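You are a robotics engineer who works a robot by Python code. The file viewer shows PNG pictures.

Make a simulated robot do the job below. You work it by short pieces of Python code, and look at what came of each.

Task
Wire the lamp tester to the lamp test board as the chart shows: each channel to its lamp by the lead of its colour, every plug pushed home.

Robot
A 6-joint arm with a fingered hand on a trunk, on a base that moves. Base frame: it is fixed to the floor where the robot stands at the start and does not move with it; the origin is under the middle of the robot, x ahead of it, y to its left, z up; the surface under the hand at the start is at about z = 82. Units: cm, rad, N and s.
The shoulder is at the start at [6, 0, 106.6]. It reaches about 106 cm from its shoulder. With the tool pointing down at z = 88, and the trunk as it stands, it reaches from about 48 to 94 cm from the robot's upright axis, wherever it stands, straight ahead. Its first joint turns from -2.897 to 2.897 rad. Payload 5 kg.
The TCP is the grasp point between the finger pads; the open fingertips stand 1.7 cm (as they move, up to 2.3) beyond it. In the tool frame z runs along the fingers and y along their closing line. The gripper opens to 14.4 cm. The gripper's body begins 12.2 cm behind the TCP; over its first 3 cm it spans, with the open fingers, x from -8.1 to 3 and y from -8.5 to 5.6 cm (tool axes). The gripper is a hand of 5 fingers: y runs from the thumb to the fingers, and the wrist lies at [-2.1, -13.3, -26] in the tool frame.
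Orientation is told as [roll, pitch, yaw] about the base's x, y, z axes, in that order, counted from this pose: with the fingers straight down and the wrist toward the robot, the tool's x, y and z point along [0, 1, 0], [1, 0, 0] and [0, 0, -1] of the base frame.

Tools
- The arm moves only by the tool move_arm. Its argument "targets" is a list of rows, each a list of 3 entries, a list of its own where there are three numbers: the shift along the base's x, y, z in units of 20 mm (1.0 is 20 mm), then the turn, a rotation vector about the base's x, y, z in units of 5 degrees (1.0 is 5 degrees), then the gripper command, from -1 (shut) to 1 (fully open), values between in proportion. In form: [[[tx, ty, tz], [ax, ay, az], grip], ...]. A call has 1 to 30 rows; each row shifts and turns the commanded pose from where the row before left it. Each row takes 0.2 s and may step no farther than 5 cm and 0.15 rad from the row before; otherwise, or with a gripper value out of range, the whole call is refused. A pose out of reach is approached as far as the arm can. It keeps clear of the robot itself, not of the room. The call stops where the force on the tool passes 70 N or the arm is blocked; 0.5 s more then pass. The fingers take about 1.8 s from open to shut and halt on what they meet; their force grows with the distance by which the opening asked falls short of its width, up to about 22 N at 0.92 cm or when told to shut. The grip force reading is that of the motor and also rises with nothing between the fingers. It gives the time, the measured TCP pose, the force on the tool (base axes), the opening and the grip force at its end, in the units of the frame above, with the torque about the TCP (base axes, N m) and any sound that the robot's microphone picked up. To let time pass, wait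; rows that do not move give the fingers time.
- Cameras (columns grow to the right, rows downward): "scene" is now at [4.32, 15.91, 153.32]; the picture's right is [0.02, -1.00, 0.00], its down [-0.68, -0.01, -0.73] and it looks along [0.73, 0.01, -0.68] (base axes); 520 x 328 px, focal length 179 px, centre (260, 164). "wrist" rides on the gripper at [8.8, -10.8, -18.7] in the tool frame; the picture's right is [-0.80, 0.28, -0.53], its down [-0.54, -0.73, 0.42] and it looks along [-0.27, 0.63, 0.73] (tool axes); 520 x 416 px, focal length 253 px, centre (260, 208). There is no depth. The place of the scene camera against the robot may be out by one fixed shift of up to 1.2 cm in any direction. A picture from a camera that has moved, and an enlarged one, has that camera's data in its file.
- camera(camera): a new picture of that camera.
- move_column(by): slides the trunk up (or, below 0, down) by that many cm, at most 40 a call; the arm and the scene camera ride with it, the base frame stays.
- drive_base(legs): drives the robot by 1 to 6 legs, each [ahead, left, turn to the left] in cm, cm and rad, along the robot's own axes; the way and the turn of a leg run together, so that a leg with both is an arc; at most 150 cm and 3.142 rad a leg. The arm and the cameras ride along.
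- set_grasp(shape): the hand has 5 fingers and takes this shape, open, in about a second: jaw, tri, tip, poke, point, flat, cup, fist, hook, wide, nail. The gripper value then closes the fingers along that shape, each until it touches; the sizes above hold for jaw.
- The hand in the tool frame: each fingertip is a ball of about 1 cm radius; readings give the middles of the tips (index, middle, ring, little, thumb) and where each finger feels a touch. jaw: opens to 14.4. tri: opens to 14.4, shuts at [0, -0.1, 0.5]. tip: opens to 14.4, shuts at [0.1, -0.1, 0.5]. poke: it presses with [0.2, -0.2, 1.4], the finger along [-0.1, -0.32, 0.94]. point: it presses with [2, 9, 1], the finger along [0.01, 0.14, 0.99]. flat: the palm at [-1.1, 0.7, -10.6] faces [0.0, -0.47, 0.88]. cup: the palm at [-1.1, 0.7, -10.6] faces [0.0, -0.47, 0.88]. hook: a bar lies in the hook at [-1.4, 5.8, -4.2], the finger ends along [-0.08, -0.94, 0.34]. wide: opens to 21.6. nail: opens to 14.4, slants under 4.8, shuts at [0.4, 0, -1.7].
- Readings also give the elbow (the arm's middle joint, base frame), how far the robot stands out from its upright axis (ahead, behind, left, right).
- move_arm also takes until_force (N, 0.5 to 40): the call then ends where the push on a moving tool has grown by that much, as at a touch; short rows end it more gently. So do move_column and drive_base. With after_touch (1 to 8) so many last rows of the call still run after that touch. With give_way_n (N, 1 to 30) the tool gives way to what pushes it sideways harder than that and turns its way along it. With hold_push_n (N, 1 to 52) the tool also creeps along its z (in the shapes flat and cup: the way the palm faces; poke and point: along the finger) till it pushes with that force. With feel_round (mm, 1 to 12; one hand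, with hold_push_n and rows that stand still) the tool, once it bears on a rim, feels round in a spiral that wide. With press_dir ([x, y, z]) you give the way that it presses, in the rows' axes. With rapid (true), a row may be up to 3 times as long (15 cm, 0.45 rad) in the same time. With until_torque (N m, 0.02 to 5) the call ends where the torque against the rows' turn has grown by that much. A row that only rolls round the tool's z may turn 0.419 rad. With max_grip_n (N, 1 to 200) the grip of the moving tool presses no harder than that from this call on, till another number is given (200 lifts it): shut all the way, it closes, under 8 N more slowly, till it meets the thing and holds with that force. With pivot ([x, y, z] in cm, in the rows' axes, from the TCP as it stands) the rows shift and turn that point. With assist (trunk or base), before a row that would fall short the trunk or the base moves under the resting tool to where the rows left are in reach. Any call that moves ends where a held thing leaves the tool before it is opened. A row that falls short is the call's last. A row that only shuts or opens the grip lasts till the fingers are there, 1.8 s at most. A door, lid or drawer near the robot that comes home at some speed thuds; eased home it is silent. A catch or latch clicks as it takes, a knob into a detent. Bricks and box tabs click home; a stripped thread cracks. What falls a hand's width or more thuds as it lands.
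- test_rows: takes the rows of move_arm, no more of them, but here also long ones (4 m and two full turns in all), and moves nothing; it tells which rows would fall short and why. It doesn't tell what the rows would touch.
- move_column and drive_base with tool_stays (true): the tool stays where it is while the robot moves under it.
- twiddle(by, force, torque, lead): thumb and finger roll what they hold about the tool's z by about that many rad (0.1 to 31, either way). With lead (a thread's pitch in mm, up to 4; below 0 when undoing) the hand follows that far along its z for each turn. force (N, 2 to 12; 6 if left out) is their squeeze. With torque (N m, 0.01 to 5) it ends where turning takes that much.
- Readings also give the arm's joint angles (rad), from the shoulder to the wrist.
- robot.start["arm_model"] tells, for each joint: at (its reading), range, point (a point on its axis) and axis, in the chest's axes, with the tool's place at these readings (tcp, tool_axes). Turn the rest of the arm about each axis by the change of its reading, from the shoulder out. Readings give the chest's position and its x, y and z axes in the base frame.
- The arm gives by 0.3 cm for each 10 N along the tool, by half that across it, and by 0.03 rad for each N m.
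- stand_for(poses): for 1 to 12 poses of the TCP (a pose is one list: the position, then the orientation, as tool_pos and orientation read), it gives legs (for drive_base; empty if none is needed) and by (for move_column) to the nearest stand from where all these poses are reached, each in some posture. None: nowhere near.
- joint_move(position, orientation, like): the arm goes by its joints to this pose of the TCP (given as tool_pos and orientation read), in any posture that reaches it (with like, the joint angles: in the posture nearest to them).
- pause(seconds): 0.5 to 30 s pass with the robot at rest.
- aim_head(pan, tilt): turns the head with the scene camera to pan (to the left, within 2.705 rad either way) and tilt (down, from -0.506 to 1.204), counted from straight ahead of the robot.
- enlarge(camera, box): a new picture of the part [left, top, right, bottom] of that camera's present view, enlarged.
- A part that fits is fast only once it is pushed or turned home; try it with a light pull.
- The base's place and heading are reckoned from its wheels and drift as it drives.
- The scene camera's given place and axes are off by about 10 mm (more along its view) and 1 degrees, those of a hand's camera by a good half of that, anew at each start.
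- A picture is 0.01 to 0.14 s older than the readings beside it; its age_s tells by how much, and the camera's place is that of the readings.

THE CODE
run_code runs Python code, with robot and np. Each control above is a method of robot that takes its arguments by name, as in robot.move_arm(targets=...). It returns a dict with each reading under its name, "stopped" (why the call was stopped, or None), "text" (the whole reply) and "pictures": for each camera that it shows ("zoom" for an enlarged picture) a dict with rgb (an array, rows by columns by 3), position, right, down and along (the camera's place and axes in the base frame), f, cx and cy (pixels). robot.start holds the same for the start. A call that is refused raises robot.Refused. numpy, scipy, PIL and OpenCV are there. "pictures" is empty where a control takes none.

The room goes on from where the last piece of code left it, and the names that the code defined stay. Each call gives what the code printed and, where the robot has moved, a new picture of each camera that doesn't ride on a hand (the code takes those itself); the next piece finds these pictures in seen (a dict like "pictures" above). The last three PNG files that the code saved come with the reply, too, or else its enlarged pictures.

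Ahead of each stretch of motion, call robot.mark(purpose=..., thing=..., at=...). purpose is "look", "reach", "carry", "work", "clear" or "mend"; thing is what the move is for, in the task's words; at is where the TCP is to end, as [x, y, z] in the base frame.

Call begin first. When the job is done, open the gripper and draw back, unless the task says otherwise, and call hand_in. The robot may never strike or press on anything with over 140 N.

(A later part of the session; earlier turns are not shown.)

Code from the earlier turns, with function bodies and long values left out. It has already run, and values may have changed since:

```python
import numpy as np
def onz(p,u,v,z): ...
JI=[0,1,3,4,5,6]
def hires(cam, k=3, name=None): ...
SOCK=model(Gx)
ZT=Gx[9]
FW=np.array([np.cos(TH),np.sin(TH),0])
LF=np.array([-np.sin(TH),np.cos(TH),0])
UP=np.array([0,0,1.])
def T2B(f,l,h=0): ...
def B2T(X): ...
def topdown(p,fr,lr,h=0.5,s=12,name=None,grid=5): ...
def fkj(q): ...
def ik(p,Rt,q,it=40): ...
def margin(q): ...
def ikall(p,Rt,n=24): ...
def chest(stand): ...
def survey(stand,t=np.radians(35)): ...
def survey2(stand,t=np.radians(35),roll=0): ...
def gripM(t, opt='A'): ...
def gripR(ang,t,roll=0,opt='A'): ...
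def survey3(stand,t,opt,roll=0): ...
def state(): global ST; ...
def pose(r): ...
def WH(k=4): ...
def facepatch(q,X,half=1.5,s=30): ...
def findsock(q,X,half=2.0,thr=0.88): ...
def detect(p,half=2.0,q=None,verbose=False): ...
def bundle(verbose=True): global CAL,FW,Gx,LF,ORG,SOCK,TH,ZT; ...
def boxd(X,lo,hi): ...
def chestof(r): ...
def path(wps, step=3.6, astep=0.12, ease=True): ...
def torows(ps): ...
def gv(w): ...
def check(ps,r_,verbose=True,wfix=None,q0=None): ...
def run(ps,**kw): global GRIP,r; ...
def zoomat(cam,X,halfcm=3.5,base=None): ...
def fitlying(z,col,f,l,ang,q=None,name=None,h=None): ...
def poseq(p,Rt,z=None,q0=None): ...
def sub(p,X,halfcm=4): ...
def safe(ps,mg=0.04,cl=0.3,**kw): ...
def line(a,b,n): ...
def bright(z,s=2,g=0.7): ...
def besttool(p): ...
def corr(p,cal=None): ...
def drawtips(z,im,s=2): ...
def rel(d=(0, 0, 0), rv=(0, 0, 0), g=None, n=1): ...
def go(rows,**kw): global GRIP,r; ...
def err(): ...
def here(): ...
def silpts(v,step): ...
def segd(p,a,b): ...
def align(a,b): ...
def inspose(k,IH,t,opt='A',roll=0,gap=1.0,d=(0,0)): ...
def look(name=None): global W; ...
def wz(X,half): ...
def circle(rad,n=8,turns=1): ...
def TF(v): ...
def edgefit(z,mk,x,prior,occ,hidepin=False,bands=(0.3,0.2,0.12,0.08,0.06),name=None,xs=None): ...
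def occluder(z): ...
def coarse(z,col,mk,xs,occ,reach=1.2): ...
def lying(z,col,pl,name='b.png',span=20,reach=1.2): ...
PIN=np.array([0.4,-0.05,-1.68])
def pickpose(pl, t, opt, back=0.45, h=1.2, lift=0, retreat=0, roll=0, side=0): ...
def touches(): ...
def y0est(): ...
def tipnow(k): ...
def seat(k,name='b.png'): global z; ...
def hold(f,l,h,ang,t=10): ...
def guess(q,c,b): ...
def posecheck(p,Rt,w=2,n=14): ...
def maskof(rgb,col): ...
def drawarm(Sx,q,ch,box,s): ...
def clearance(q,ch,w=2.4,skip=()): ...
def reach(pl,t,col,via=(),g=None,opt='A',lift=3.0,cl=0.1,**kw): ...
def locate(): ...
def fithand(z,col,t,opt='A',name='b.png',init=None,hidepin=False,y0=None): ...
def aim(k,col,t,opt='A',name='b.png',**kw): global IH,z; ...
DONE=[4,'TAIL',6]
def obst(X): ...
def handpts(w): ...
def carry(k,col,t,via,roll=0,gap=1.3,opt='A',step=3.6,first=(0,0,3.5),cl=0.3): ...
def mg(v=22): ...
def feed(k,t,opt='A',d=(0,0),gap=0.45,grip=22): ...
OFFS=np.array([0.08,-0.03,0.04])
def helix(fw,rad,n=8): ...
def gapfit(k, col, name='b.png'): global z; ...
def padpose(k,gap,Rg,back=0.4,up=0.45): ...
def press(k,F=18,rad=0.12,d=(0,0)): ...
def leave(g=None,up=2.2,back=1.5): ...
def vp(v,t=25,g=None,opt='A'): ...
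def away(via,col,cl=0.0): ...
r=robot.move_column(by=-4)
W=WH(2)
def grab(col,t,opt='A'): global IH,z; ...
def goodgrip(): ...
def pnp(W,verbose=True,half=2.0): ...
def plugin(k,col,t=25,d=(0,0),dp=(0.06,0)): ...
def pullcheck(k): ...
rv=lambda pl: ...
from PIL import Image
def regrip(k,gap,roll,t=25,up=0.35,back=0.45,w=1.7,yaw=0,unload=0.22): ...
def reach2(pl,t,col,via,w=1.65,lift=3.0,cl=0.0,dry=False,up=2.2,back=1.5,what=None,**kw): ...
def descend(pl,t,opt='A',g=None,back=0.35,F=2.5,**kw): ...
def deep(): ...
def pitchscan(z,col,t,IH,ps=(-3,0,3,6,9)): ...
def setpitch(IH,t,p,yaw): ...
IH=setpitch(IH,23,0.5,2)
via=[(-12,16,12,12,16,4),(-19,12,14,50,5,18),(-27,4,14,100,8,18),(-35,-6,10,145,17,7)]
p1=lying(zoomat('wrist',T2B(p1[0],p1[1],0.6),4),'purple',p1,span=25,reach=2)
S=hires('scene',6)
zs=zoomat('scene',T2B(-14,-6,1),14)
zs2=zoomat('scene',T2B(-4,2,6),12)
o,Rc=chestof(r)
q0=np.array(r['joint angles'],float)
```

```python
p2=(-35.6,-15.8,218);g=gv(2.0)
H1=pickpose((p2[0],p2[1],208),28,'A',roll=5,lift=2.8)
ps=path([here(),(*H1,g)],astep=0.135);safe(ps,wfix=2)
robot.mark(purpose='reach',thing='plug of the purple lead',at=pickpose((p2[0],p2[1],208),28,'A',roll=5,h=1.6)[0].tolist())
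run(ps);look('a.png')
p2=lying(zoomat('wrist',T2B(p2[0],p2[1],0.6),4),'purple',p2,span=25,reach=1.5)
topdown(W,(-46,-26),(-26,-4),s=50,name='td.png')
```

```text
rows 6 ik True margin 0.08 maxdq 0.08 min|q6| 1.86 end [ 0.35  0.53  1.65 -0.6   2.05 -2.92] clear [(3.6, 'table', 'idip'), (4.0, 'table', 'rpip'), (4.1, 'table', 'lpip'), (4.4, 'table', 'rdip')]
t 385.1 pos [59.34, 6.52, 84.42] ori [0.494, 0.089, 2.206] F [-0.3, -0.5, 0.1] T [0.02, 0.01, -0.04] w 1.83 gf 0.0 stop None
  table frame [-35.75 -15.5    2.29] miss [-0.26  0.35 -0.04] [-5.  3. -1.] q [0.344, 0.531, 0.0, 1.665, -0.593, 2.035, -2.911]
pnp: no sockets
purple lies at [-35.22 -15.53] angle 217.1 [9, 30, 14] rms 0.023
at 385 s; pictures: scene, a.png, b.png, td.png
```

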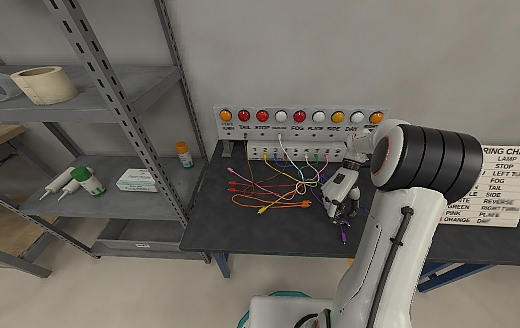

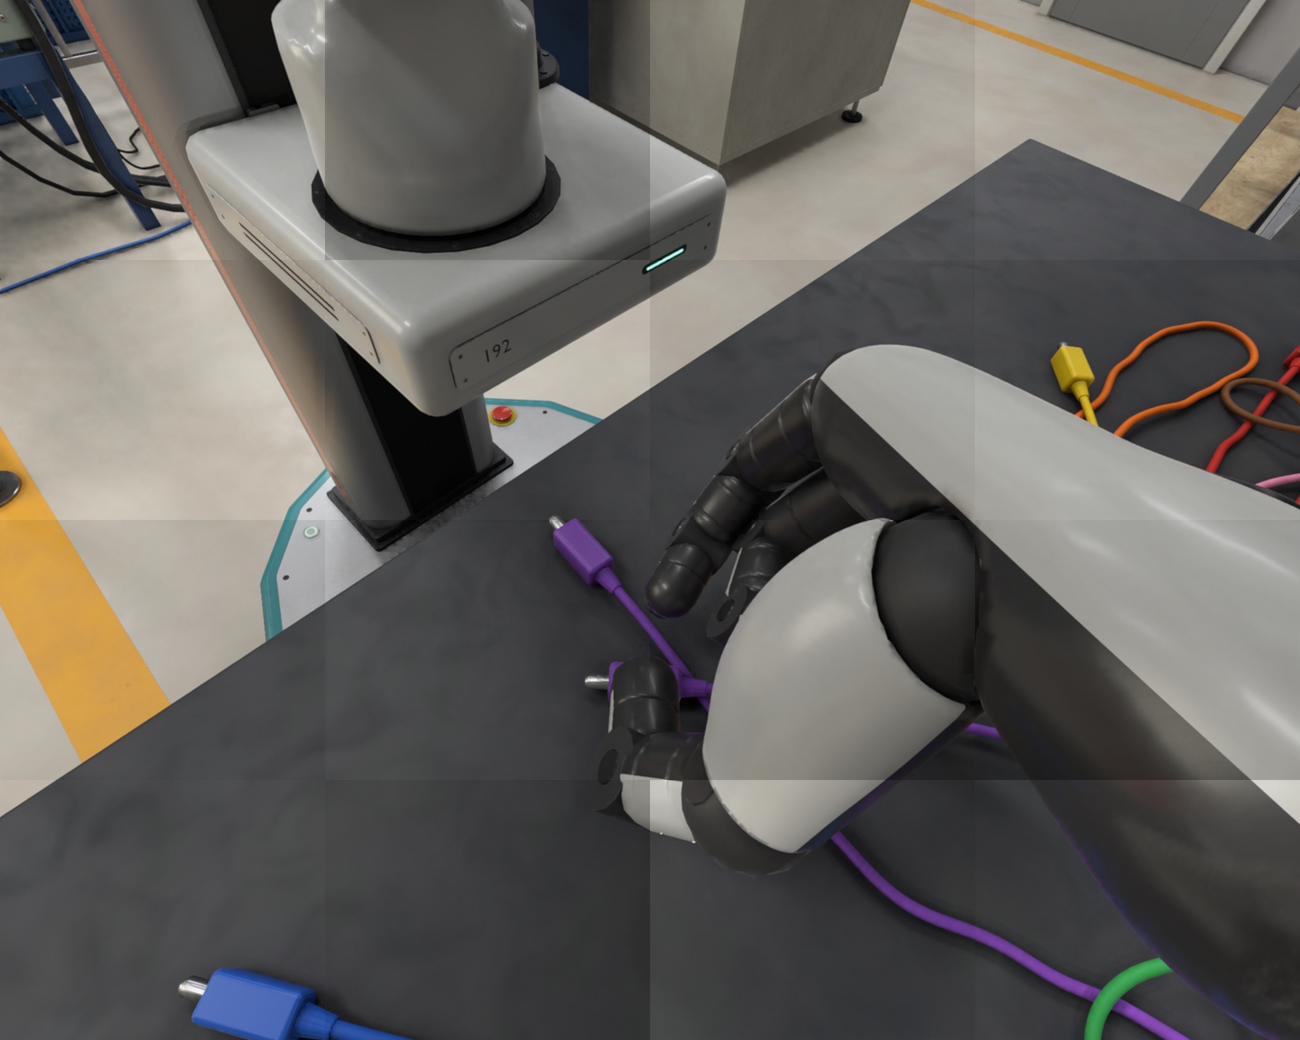

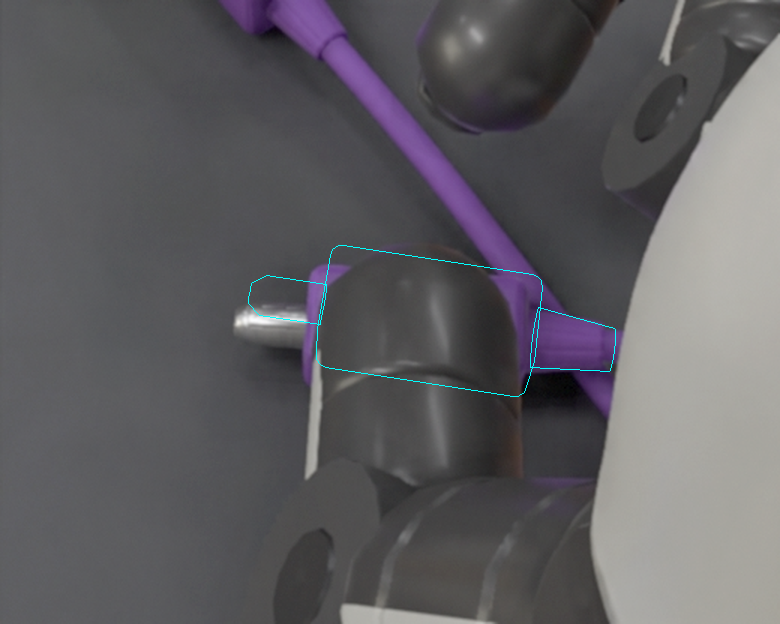

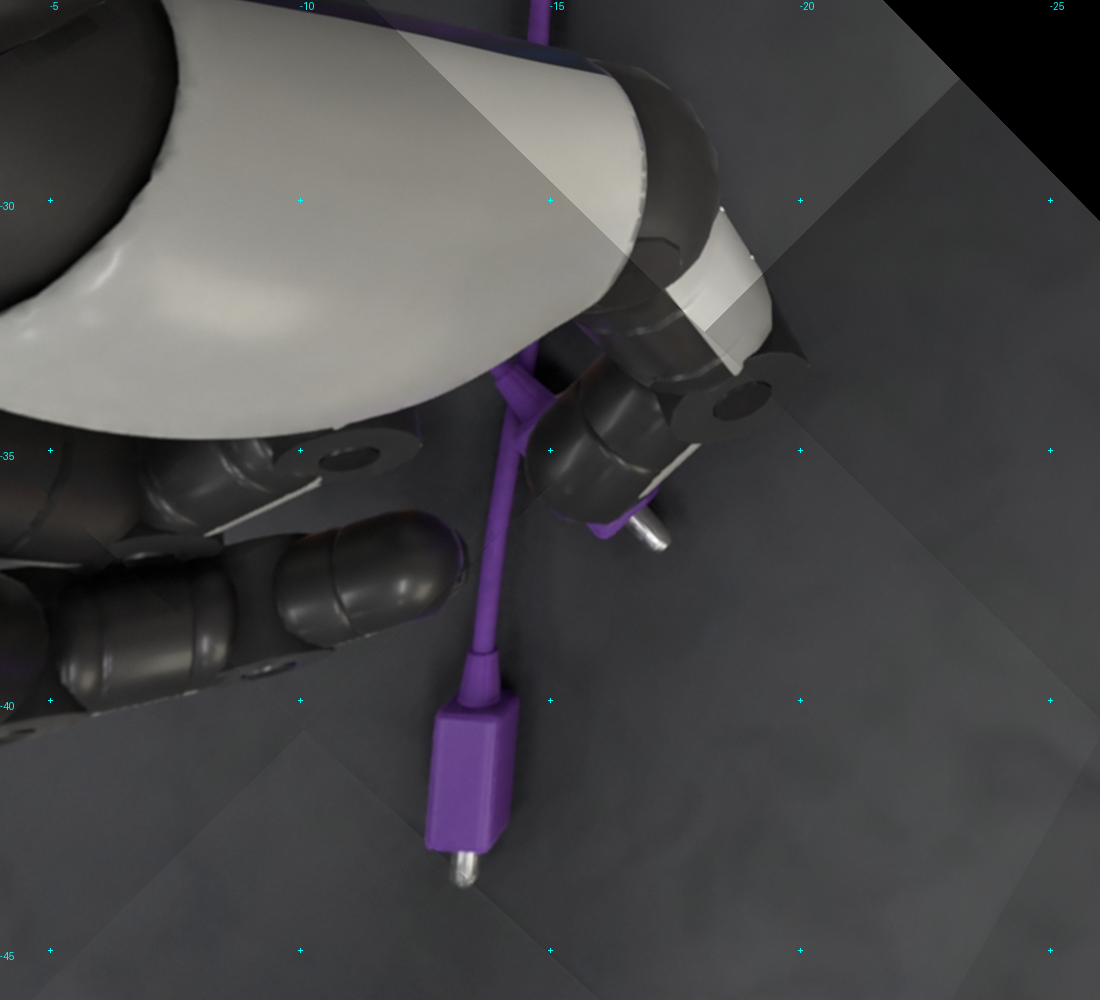

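```python
q=corr(zoomat('wrist',T2B(-35.6,-15.8,0.6),4))
tip=B2T(onz(q,236/1.5,323/1.5,ZT+0.6));bt=B2T(onz(q,615/1.5,350/1.5,ZT+0.8));print(tip,bt,np.linalg.norm(tip-bt))
d=(tip-bt)[:2]/np.linalg.norm((tip-bt)[:2]);c=tip[:2]-d*2.3;print(c,np.degrees(np.arctan2(d[1],d[0]))%360)
pc=c-d*0.4;pl=(pc[0],pc[1],211);g=gv(2.1)
A1=(*pickpose(pl,30,'A',back=0,roll=6,h=2.6),g);A2=(*pickpose(pl,30,'A',back=0,roll=6,h=1.62),g)
ps=line(here(),A1,2)+line(A1,A2,4)[1:];safe(ps,wfix=2,cl=0.2,mg=0.03)
run(ps,until_force=2.0);print(B2T(pose(r)[0]+pose(r)[1]@PIN),touches())
z=zoomat('wrist',pose(r)[0],3.5);bright(z,1.5).save('b.png')
```

```text
[-36.9  -17.32   0.6 ] [-33.27 -14.15   0.8 ] 4.829031577071099
[-35.17 -15.81] 221.15910100476935
rows 6 ik True margin 0.09 maxdq 0.02 min|q6| 1.99 end [ 0.32  0.58  1.65 -0.61  1.99 -2.89] clear [(1.1, 'table', 'idip'), (1.4, 'table', 'lpip'), (1.4, 'table', 'rpip'), (1.8, 'table', 'ldip')]
t 386.8 pos [59.98, 6.27, 82.02] ori [0.52, 0.108, 2.255] F [-0.6, -0.7, -0.7] T [0.0, 0.03, -0.02] w 2.16 gf 0.1 stop None
  table frame [-35.15 -15.84  -0.11] miss [ 0.07  0.08 -0.08] [-0. -5. -4.] q [0.319, 0.583, 0.0, 1.651, -0.606, 1.986, -2.885]
[-34.8  -15.48   1.54] []
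at 387 s; pictures: scene, b.png
```

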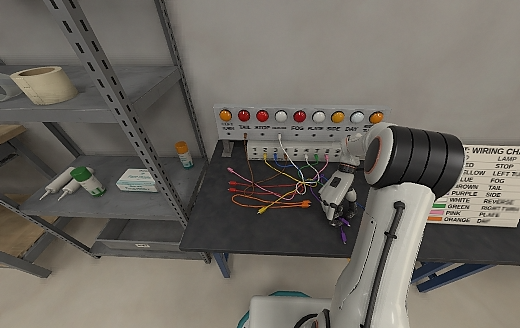

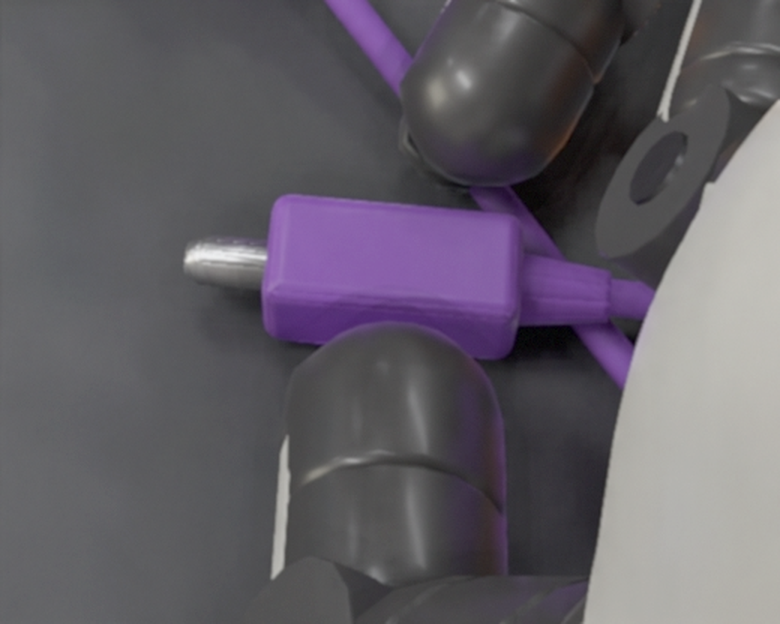

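```python
grab('purple',30);print(r['gripper_width'],r['grasp_force']);pitchscan(z,'purple',30,IH,ps=(-6,-3,0,3,6))
```

```text
t 388.7 pos [59.98, 6.31, 82.06] ori [0.519, 0.108, 2.254] F [-0.4, 0.2, 2.8] T [-0.02, 0.01, 0.02] w 0.71 gf 20.5 stop None
  pinch [-34.79 -15.44   1.59] tips [0.55, 1.31, -1.7] [0.49, -1.48, -1.78] touch [[-0.15, 0.66, -0.83], None, None, None, [0.19, -0.67, -1.05]] ['mean force: [0.1, 0.28, 1.31]']
  touches [(0, array([-35.05, -14.9 ,   0.5 ])), (4, array([-34.55, -16.1 ,   1.  ]))]
in hand: centre [ 0.35 -0.01 -0.31] tip [ 2.27 -0.19  0.98] roll,pitch,yaw [0.5 3.9 4.6] [56, 26, 28] rms 0.027
0.71 20.5
-6 centre [ 0.34 -0.01 -0.3 ] tip [ 2.43 -0.44  0.62] [ 1.  -6.  10.7] [55, 26, 35] rms 0.0268
-3 centre [ 0.34 -0.01 -0.3 ] tip [ 2.39 -0.37  0.74] [ 0.7 -3.   8.9] [56, 26, 34] rms 0.0265
0 centre [ 0.35 -0.01 -0.31] tip [ 2.35 -0.29  0.85] [0.4 0.  7. ] [56, 27, 31] rms 0.0275
3 centre [ 0.35 -0.01 -0.3 ] tip [ 2.29 -0.22  0.96] [0.7 3.  5.3] [54, 26, 31] rms 0.0270
6 centre [ 0.36 -0.01 -0.3 ] tip [ 2.23 -0.15  1.06] [1.1 6.  3.4] [55, 26, 27] rms 0.0268
at 389 s; pictures: scene, b.png
```

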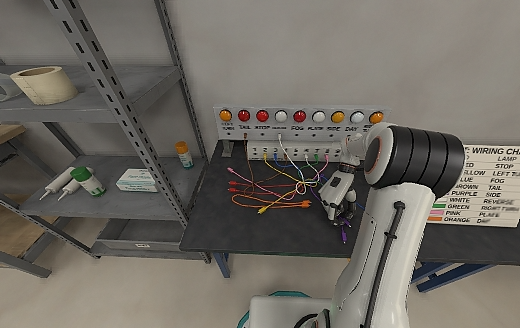

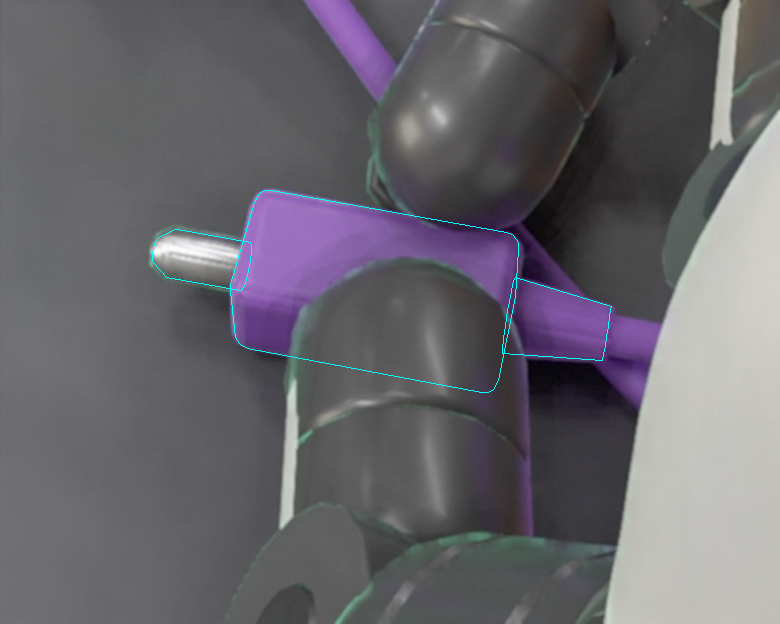

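```python
IH=setpitch(dict(IH,C=np.array([0.42,-0.1,-0.5])),30,1,5)
P,R=pose(r);A=inspose(5,IH,30,roll=5,gap=1.3)
via=[(-33,-13,9,180,22,6),(-29,-11,12,135,12,12),(-23,-9,13,88,5,20),(-16,-8,13,42,10,16),(-10.5,-7,11,10,23,8)]
wp=[(P,R,-1),(P+UP*3.0,R,-1)]+[vp(v,g=-1) for v in via]+[(A[0]-FW*1.5-LF*5+UP*3.2,A[1],-1)]
ps=path(wp,astep=0.135);safe(ps,wfix=0.7,mg=0.03)
robot.mark(purpose='carry',thing='plug of the purple lead to channel 5',at=(A[0]+FW*2.2).tolist())
run(ps);print(r['touch']);look('a.png')
e=aim(5,'purple',30)
S=hires('scene',6);topdown(S,(-50,8),(-45,45),s=14,name='s.png')
```

```text
rows 31 ik True margin 0.09 maxdq 0.26 min|q6| 0.86 end [-0.14  0.38  1.79 -1.21  1.03  2.32] clear [(1.2, 'table', 'idip'), (1.4, 'table', 'lpip'), (1.4, 'table', 'rpip'), (1.8, 'table', 'ldip')]
t 396.8 pos [88.04, 21.11, 88.83] ori [0.531, 0.09, -1.505] F [-0.1, 0.2, 0.1] T [0.01, 0.0, 0.04] w 0.52 gf 9.6 stop None
  table frame [-5.21 -5.28  6.7 ] miss [ 0.06 -0.25 -0.13] [2. 2. 6.] q [-0.133, 0.379, 0.0, 1.789, -1.206, 1.019, 2.318]
[[-0.11, 0.63, -0.8], None, None, None, [-0.1, -0.7, -0.88]]
pnp [5, 9, 'FOG', 'PLATE', 'SIDE', 'DAY'] shift [ 0.16 -0.09  0.01] rot [-0.1 -0.1 -0.4] rms 0.71
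in hand: centre [ 0.27 -0.06 -0.22] tip [ 2.23 -0.08  1.02] roll,pitch,yaw [0.7 2.3 0.6] [59, 25, 32] rms 0.017
pin tip from socket (f,l,h) [-2.61 -5.46  2.69] axis yaw -4.0 pitch -1.8
at 397 s; pictures: scene, a.png, b.png, s.png
```

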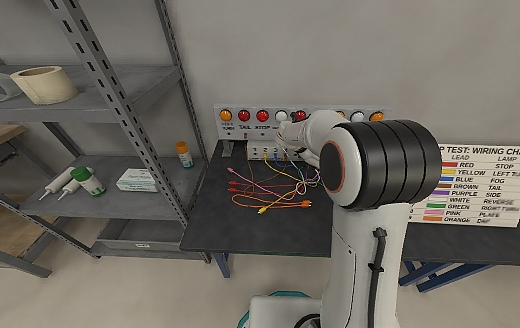

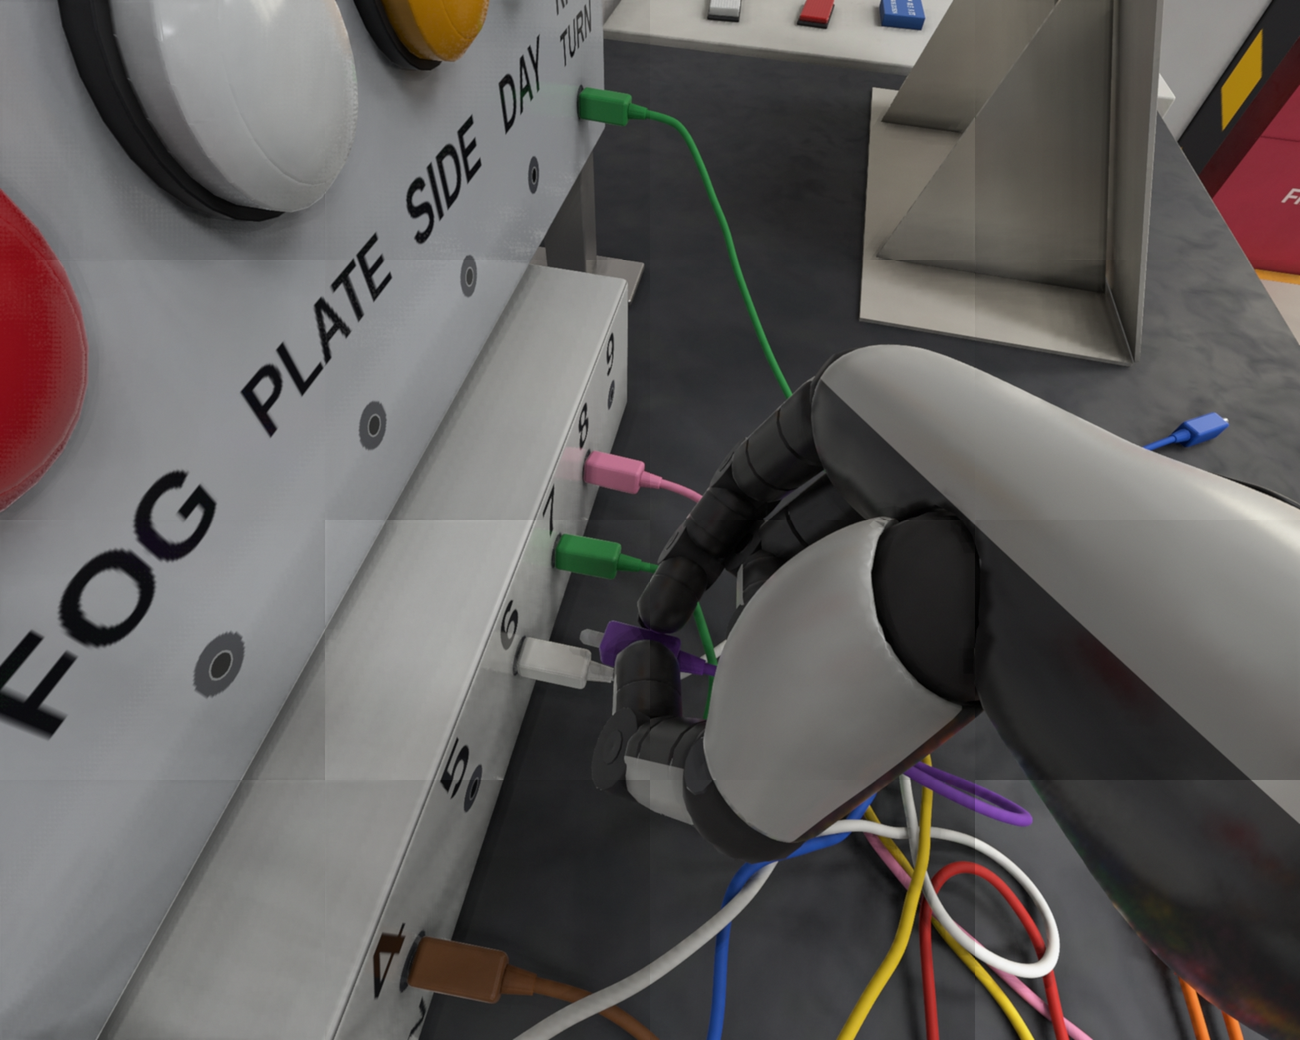

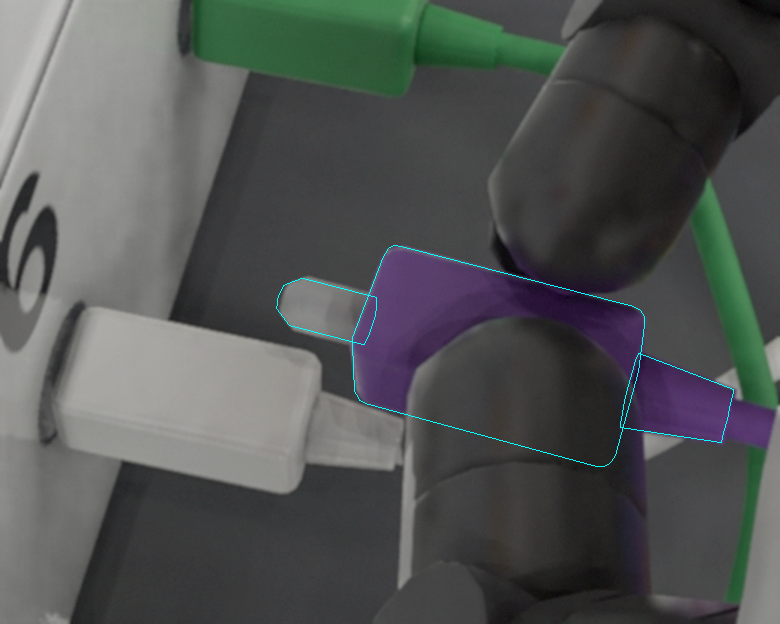

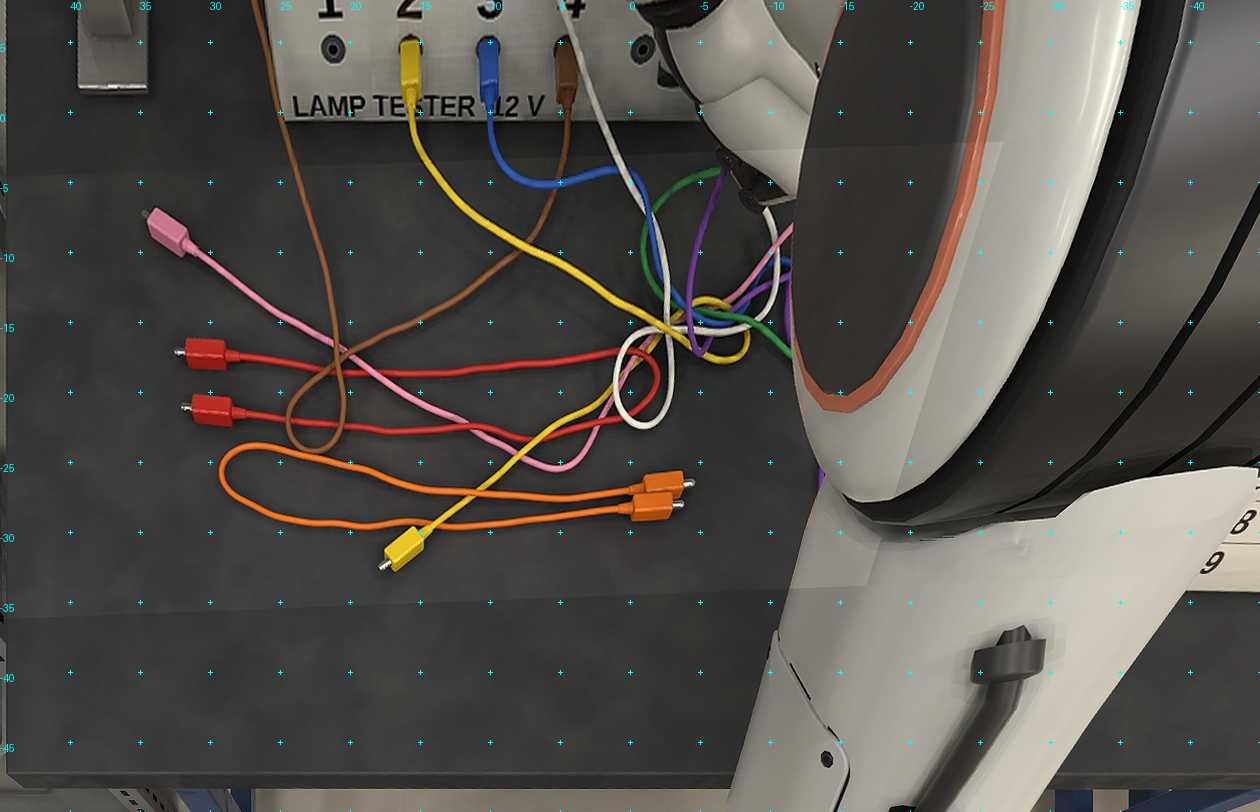

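```python
P,R=pose(r);A=inspose(5,IH,30,roll=5,gap=1.3)
dP=pose(r)[0]-W['true'][0];A=(A[0]+dP,A[1])
ps=path([(P,R,-1),(A[0]-FW*0.3-LF*3.4+UP*1.7,A[1],-1),(A[0]-LF*1.4+UP*0.5,A[1],-1),(*A,-1)],step=1.5);safe(ps,wfix=0.7)
run(ps);print(r['touch'],TF(r['contact_force']));look('a.png');e=aim(5,'purple',30)
```

```text
rows 6 ik True margin 0.56 maxdq 0.04 min|q6| 0.95 end [-0.22  0.44  1.79 -1.26  0.98  2.44] clear [(0.6, 'plug', 'tip'), (0.9, 'plug', 'idip'), (1.0, 'plug', 'imid'), (1.3, 'plug', 'itip')]
t 398.4 pos [88.6, 26.65, 86.03] ori [0.565, 0.087, -1.437] F [-0.5, -0.4, 0.6] T [0.01, 0.02, 0.03] w 0.52 gf 9.8 stop None
  table frame [-3.85  0.11  3.9 ] miss [ 0.03  0.12 -0.04] [-0. -2. -3.] q [-0.215, 0.44, 0.0, 1.789, -1.265, 0.976, 2.445]
[[-0.19, 0.65, -0.75], None, None, None, [-0.07, -0.76, -0.77]] [-0.55 -0.32  0.6 ]
pnp [5, 9, 'FOG', 'PLATE', 'SIDE', 'DAY'] shift [ 0.04 -0.08 -0.04] rot [-0.2  0.5 -1.5] rms 0.93
in hand: centre [ 0.28 -0.07 -0.25] tip [ 2.22 -0.08  1.02] roll,pitch,yaw [-0.1  3.1  0.3] [58, 26, 30] rms 0.015
pin tip from socket (f,l,h) [-1.3   0.03 -0.03] axis yaw -0.5 pitch -0.8
at 398 s; pictures: scene, a.png, b.png
```

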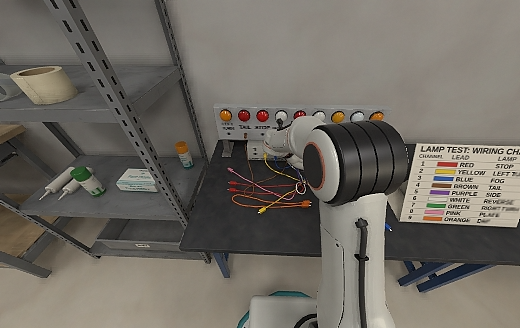

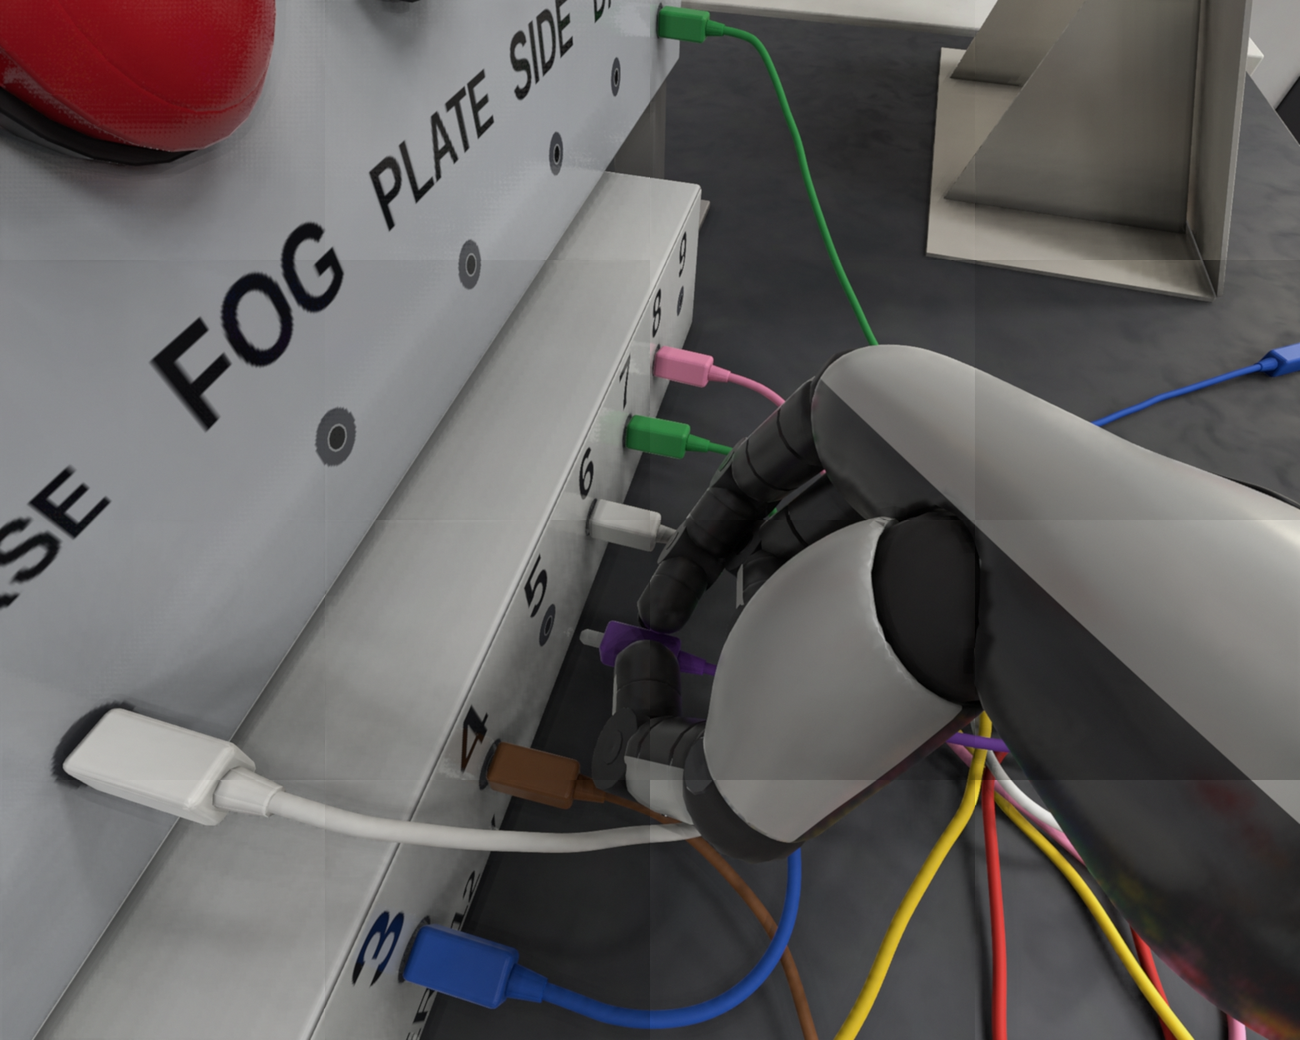

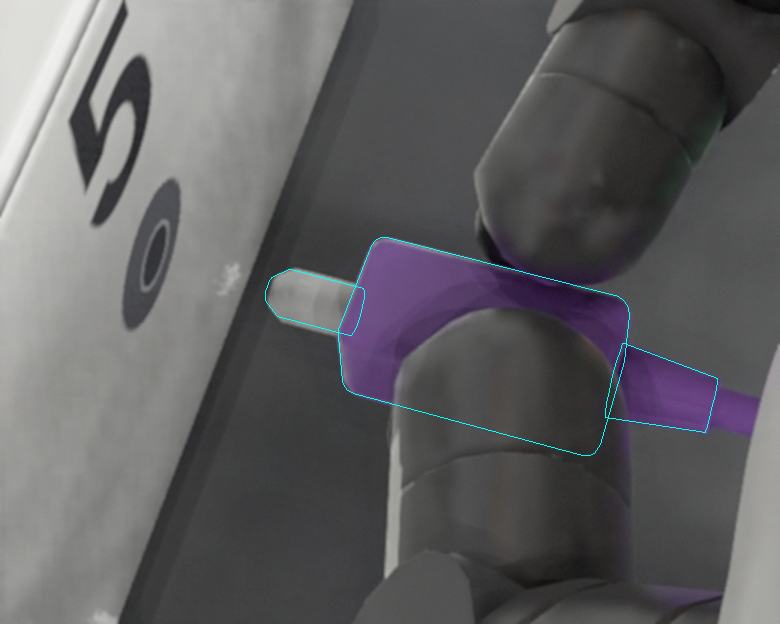

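```python
e=feed(5,30)
x,(C,Rp)=gapfit(5,'purple');P,R=besttool(W);print('centre in tool',R.T@(C-P))
```

```text
t 400.8 pos [90.12, 26.74, 86.09] ori [0.579, 0.091, -1.427] F [0.2, -1.5, 0.6] T [0.03, -0.02, -0.02] w 0.43 gf 19.8 stop stopped in row 9: the force on the tool changed by as much as was asked; the commanded pose now lies on the row's line, as far along as the tool got
  pinch [-2.91 -0.12  5.59] tips [0.52, 1.35, -1.45] [0.4, -1.53, -1.71] touch [[-0.11, 0.61, -0.74], None, None, None, [-0.16, -0.68, -0.63]] []
  tip at [ 0.17 -0.02  0.09] F [-0.02 -1.51  0.6 ]
pnp [9, 'FOG', 'PLATE', 'SIDE', 'DAY'] shift [0.1  0.01 0.08] rot [-0.8  0.5  0.1] rms 0.93
  gap 0.73 roll,pitch,yaw [1.9 0.1 0.2] [62, 26, 0] rms 0.012
centre in tool [ 0.23 -0.04 -0.21]
at 401 s; pictures: scene, b.png
```

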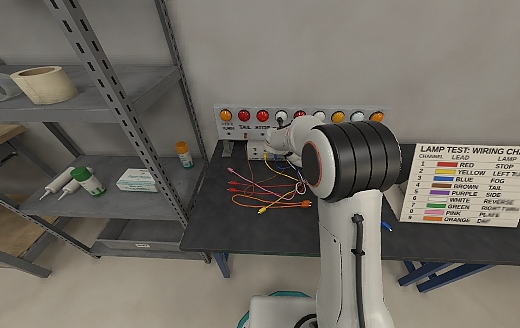

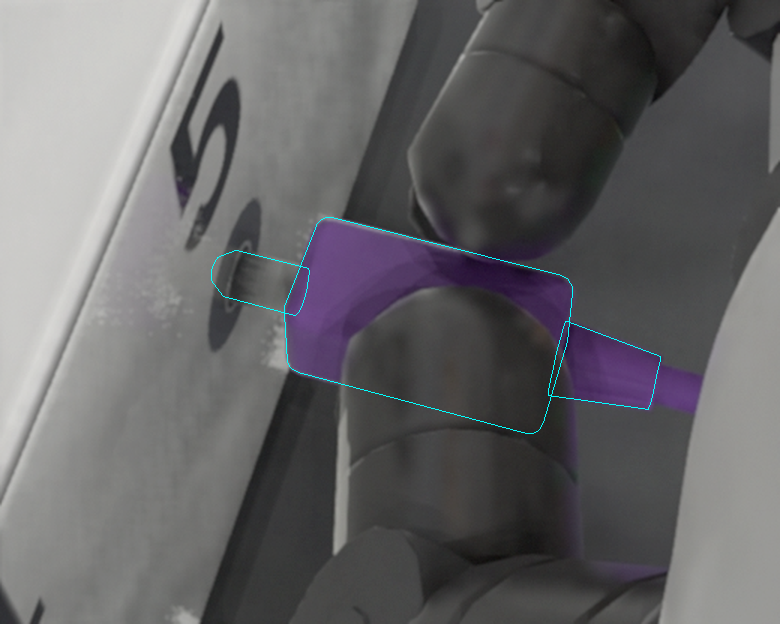

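```python
go(circle(0.08,6,1)+rel(n=1),hold_push_n=9,press_dir=FW.tolist());print(tipnow(5)+OFFS)
x,(C,Rp)=gapfit(5,'purple');P,R=besttool(W);print('centre in tool',R.T@(C-P))
```

```text
t 402.8 pos [90.45, 26.77, 86.12] ori [0.576, 0.089, -1.432] F [-9.5, -3.9, 1.6] T [-0.02, -0.05, -0.06] w 0.37 gf 21.7 stop None
  pinch [-2.58 -0.13  5.62] tips [0.52, 1.35, -1.45] [0.09, -1.48, -1.74] touch [[-0.23, 0.62, -0.7], None, None, None, [-0.41, -0.63, -0.83]] []
[ 0.5  -0.05  0.11]
pnp [9, 'FOG', 'PLATE', 'SIDE', 'DAY'] shift [ 0.1  -0.04  0.03] rot [-0.6  0.   1. ] rms 0.88
  gap 0.56 roll,pitch,yaw [-0.6 -0.   0.7] [69, 26, 0] rms 0.013
centre in tool [ 0.01 -0.05 -0.3 ]
at 403 s; pictures: scene, b.png
```

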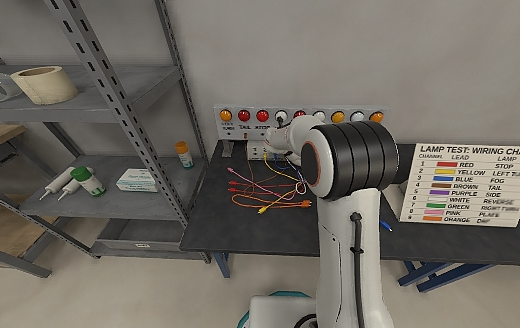

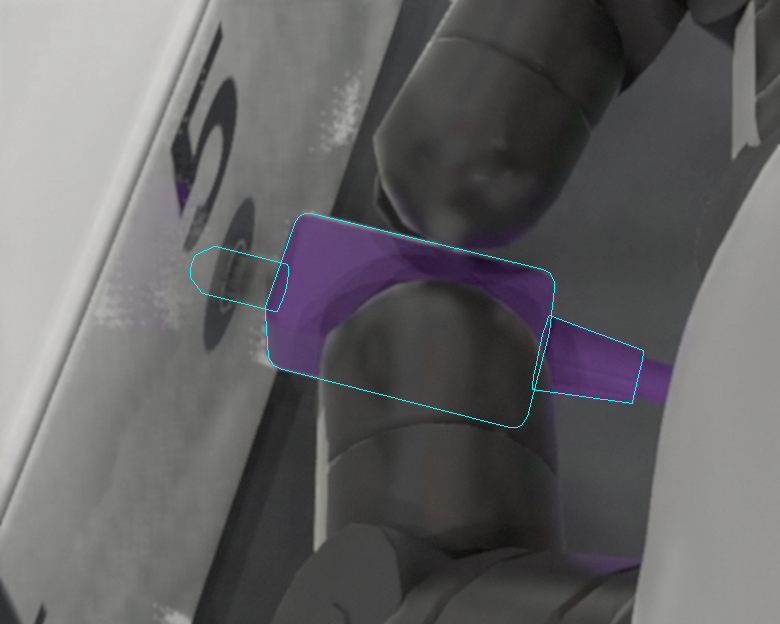

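```python
P,R=W['true'];Rg=gripR(0,np.radians(28),np.radians(6));g=gv(1.65);g2=gv(1.1)
def pinchpose(k,f,u,Rg,dl=0): return SOCK[k]+FW*f+UP*u+LF*dl-Rg@np.array([0.42,-0.08,-1.68])
P1=pinchpose(5,-4.45,1.2,Rg,-0.1);P2=pinchpose(5,-4.45,0.62,Rg,-0.05)
rows=torows([(P+FW*0.15+LF*0.03,R,-1),(P,R,-1),(P,R,g),(P,R,g)]+line((P,R,g),(P1,Rg,g),2)[1:]+line((P1,Rg,g),(P2,Rg,g2),2)[1:]+[(P2,Rg,g2)])
robot.mark(purpose='work',thing='purple plug home in channel 5, pushed from behind',at=pinchpose(5,-3.6,0.62,Rg).tolist())
go(rows);x,(C,Rp)=gapfit(5,'purple');P,R=besttool(W);print('centre in tool',R.T@(C-P),touches())
```

```text
t 405.4 pos [88.44, 26.64, 85.26] ori [0.493, 0.103, -1.42] F [1.1, -0.3, 0.0] T [-0.01, -0.03, 0.03] w 1.19 gf 0.0 stop None
  pinch [-4.45  0.    4.8 ] tips [0.51, 1.45, -1.68] [0.29, -1.47, -1.9] touch None []
pnp [9, 'FOG', 'PLATE', 'SIDE'] shift [ 0.11 -0.02  0.04] rot [0.5 0.5 0.2] rms 1.10
  gap 0.55 roll,pitch,yaw [0.7 1.6 0.7] [108, 15, 0] rms 0.014
centre in tool [ 2.26  0.02 -0.11] []
at 405 s; pictures: scene, b.png
```

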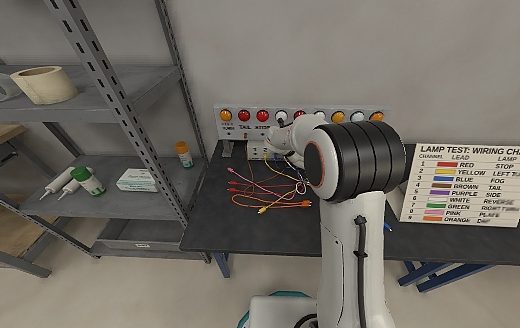

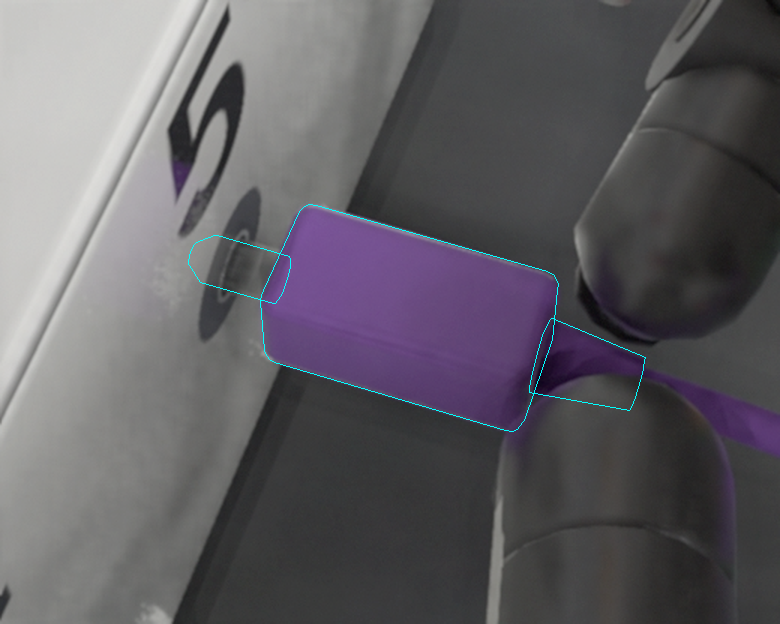

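```python
go(rel(g=-1,n=2),max_grip_n=mg(14));print(touches())
go(rel((0.2,0,0))+circle(0.06,6,1)+rel(n=3),hold_push_n=20,press_dir=FW.tolist());print(touches(),TF(r['contact_force']))
x,(C,Rp)=gapfit(5,'purple')
```

```text
t 407.0 pos [88.43, 26.63, 85.28] ori [0.494, 0.101, -1.419] F [-0.6, 0.2, 1.1] T [-0.01, 0.05, -0.01] w 0.22 gf 13.9 stop None
  pinch [-4.46 -0.    4.82] tips [0.42, 1.17, -1.47] [0.37, -1.26, -1.82] touch [[0.93, 0.62, -0.45], None, None, None, [1.02, -0.67, -0.71]] ['mean force: [-0.38, -0.26, 0.26]']
[(0, array([-3.41, -0.58,  3.92])), (4, array([-3.46,  0.68,  4.32]))]
t 409.5 pos [89.32, 26.79, 85.33] ori [0.492, 0.102, -1.422] F [-18.9, -2.1, 1.7] T [0.09, -0.21, -0.01] w 0.27 gf 13.7 stop None
  pinch [-3.55  0.02  4.87] tips [0.42, 1.17, -1.47] [0.0, -1.44, -1.79] touch [[0.47, 0.59, -0.87], None, None, None, [0.37, -0.64, -0.78]] ['mean force: [-18.08, -2.75, 1.44]', 'heard: snap']
[(0, array([-3.11, -0.54,  4.13])), (4, array([-3.16,  0.69,  4.13]))] [-19.    0.7   1.7]
pnp [9, 'FOG', 'PLATE', 'SIDE'] shift [ 0.15 -0.1   0.07] rot [ 1.4  0.4 -0.4] rms 1.34
  gap 0.15 roll,pitch,yaw [ 4.9 -0.  -0.3] [88, 2, 0] rms 0.009
at 410 s; pictures: scene, b.png
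```

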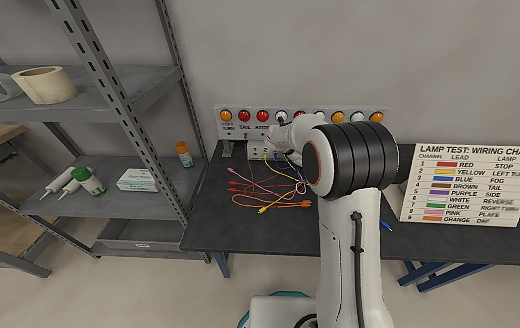

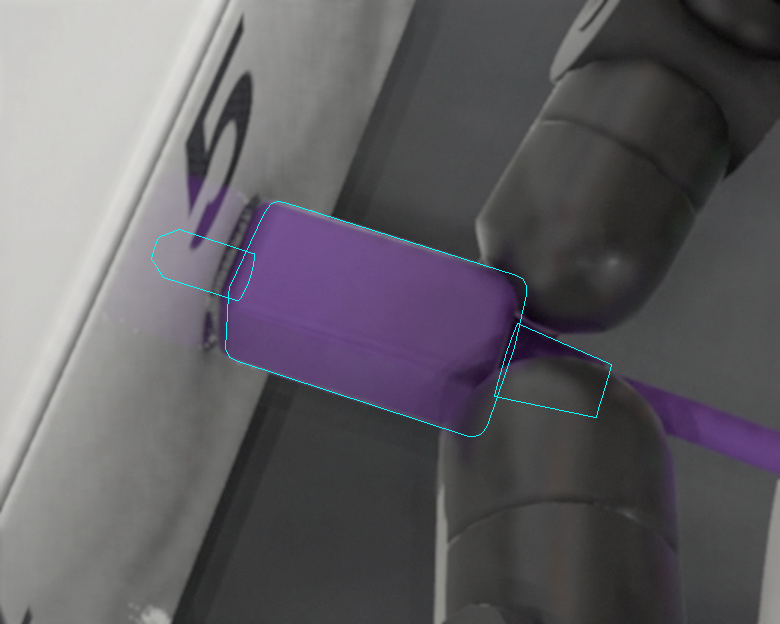

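```python
pullcheck(5);DONE.append(5)
x,(C,Rp)=gapfit(5,'purple')
```

```text
t 410.8 pos [88.85, 26.59, 85.27] ori [0.492, 0.104, -1.42] F [-0.1, -0.4, 0.2] T [0.0, 0.0, -0.05] w 0.16 gf 14.1 stop None
  pinch [-4.05 -0.11  4.81] tips [0.51, 1.11, -1.47] [0.23, -1.16, -1.89] touch [[0.89, 0.58, -0.57], None, None, None, [0.66, -0.33, -1.2]] ['mean force: [-2.26, -0.69, 0.71]']
  pull [-0.16 -0.38  0.2 ] moved [-0.49 -0.13 -0.06]
pnp [9, 'FOG', 'PLATE', 'SIDE'] shift [ 0.1  -0.11  0.06] rot [0.  0.4 0.6] rms 1.22
  gap 0.09 roll,pitch,yaw [11.2  3.6 -0.2] [110, 3, 0] rms 0.014
at 411 s; pictures: scene, b.png
```

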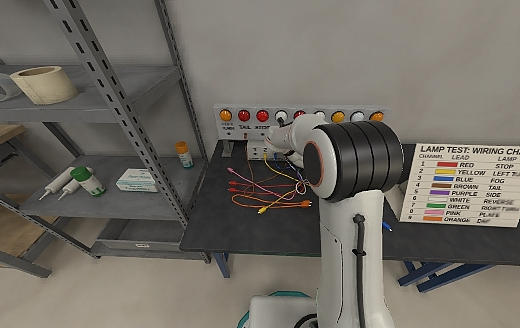

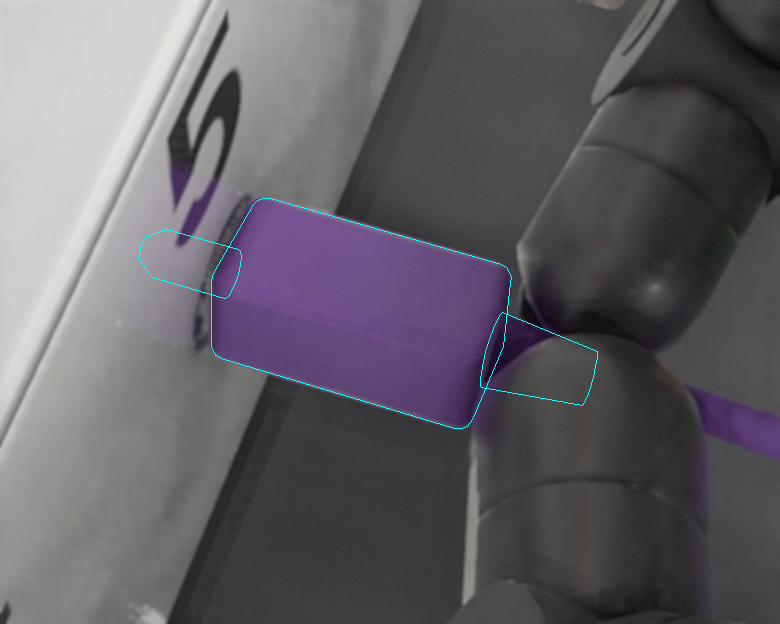

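```python
oc=(-29.05,9.0,-86)
for t,ro in ((10,10),(5,10),(0,10)): print(t,ro);posecheck(*pickpose(oc,t,'A',back=0,roll=ro,h=1.0))
for pl in [(-33,1,-55),(-26.5,-2.3,-83)]: print(pl);posecheck(*pickpose(pl,23,'A'))
P,R=pose(r);g=gv(1.3)
pre=[(P,R,-1),(P,R,g),(P,R,g)]
H1=pickpose(oc,6,'A',back=0,roll=10,h=1.0,lift=4.5)
wp=[(P,R,g),(P+UP*2.2-FW*0.5-LF*0.8,R,g),vp((-8,-4,11,-8,24,8),g=g),vp((-18,-1,12,-42,14,10),g=g),(*H1,g)]
ps=pre+path(wp,astep=0.135)[1:];check(ps,r,wfix=1.3)
```

```text
10 10
    [-0.3   0.43  1.78 -0.55  1.71  2.95] margin 0.06 [(2.6, 'table', 'ipip'), (5.1, 'table', 'tmcp'), (6.2, 'table', 'imcp')]
    [-0.31  0.43  1.78 -2.65 -1.71  0.85] margin 0.22 [(2.6, 'table', 'ipip'), (5.1, 'table', 'tmcp'), (6.2, 'table', 'imcp')]
5 10
    [-0.27  0.41  1.8  -0.49  1.69  2.86] margin 0.14 [(2.7, 'table', 'ipip'), (5.2, 'table', 'tmcp'), (6.3, 'table', 'imcp')]
    [-0.27  0.41  1.8  -2.6  -1.69  0.75] margin 0.26 [(2.7, 'table', 'ipip'), (5.2, 'table', 'tmcp'), (6.3, 'table', 'imcp')]
0 10
    [-0.23  0.4   1.81 -0.43  1.68  2.77] margin 0.23 [(2.7, 'table', 'ipip'), (5.3, 'table', 'tmcp'), (6.3, 'table', 'imcp')]
    [-0.23  0.4   1.81 -2.56 -1.68  0.64] margin 0.30 [(2.7, 'table', 'ipip'), (5.3, 'table', 'tmcp'), (6.3, 'table', 'imcp')]
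(-33, 1, -55)
    [-0.41  0.33  2.05 -0.95  1.68  2.8 ] margin 0.20 [(3.7, 'table', 'ipip'), (3.9, 'table', 'tmcp'), (5.3, 'table', 'pe')]
    [-0.41  0.33  2.05 -3.07 -1.68  0.68] margin -0.21 [(3.7, 'table', 'ipip'), (3.9, 'table', 'tmcp'), (5.3, 'table', 'pe')]
(-26.5, -2.3, -83)
    [-0.2   0.59  1.63 -0.91  1.98  2.8 ] margin 0.21 [(3.7, 'table', 'ipip'), (3.9, 'table', 'tmcp'), (5.3, 'table', 'pe')]
    [-0.2   0.59  1.63 -2.76 -1.98  0.95] margin 0.10 [(3.7, 'table', 'ipip'), (3.9, 'table', 'tmcp'), (5.3, 'table', 'pe')]
rows 16 ik True margin 0.18 maxdq 0.14 min|q6| 0.99 end [-0.28  0.36  1.76 -0.56  1.82  2.82] clear [(-0.1, 'plug', 'tip'), (0.1, 'plug', 'idip'), (0.3, 'plug', 'ttip'), (0.6, 'plug', 'itip')]
at 411 s; pictures: none, as the robot has not moved
```

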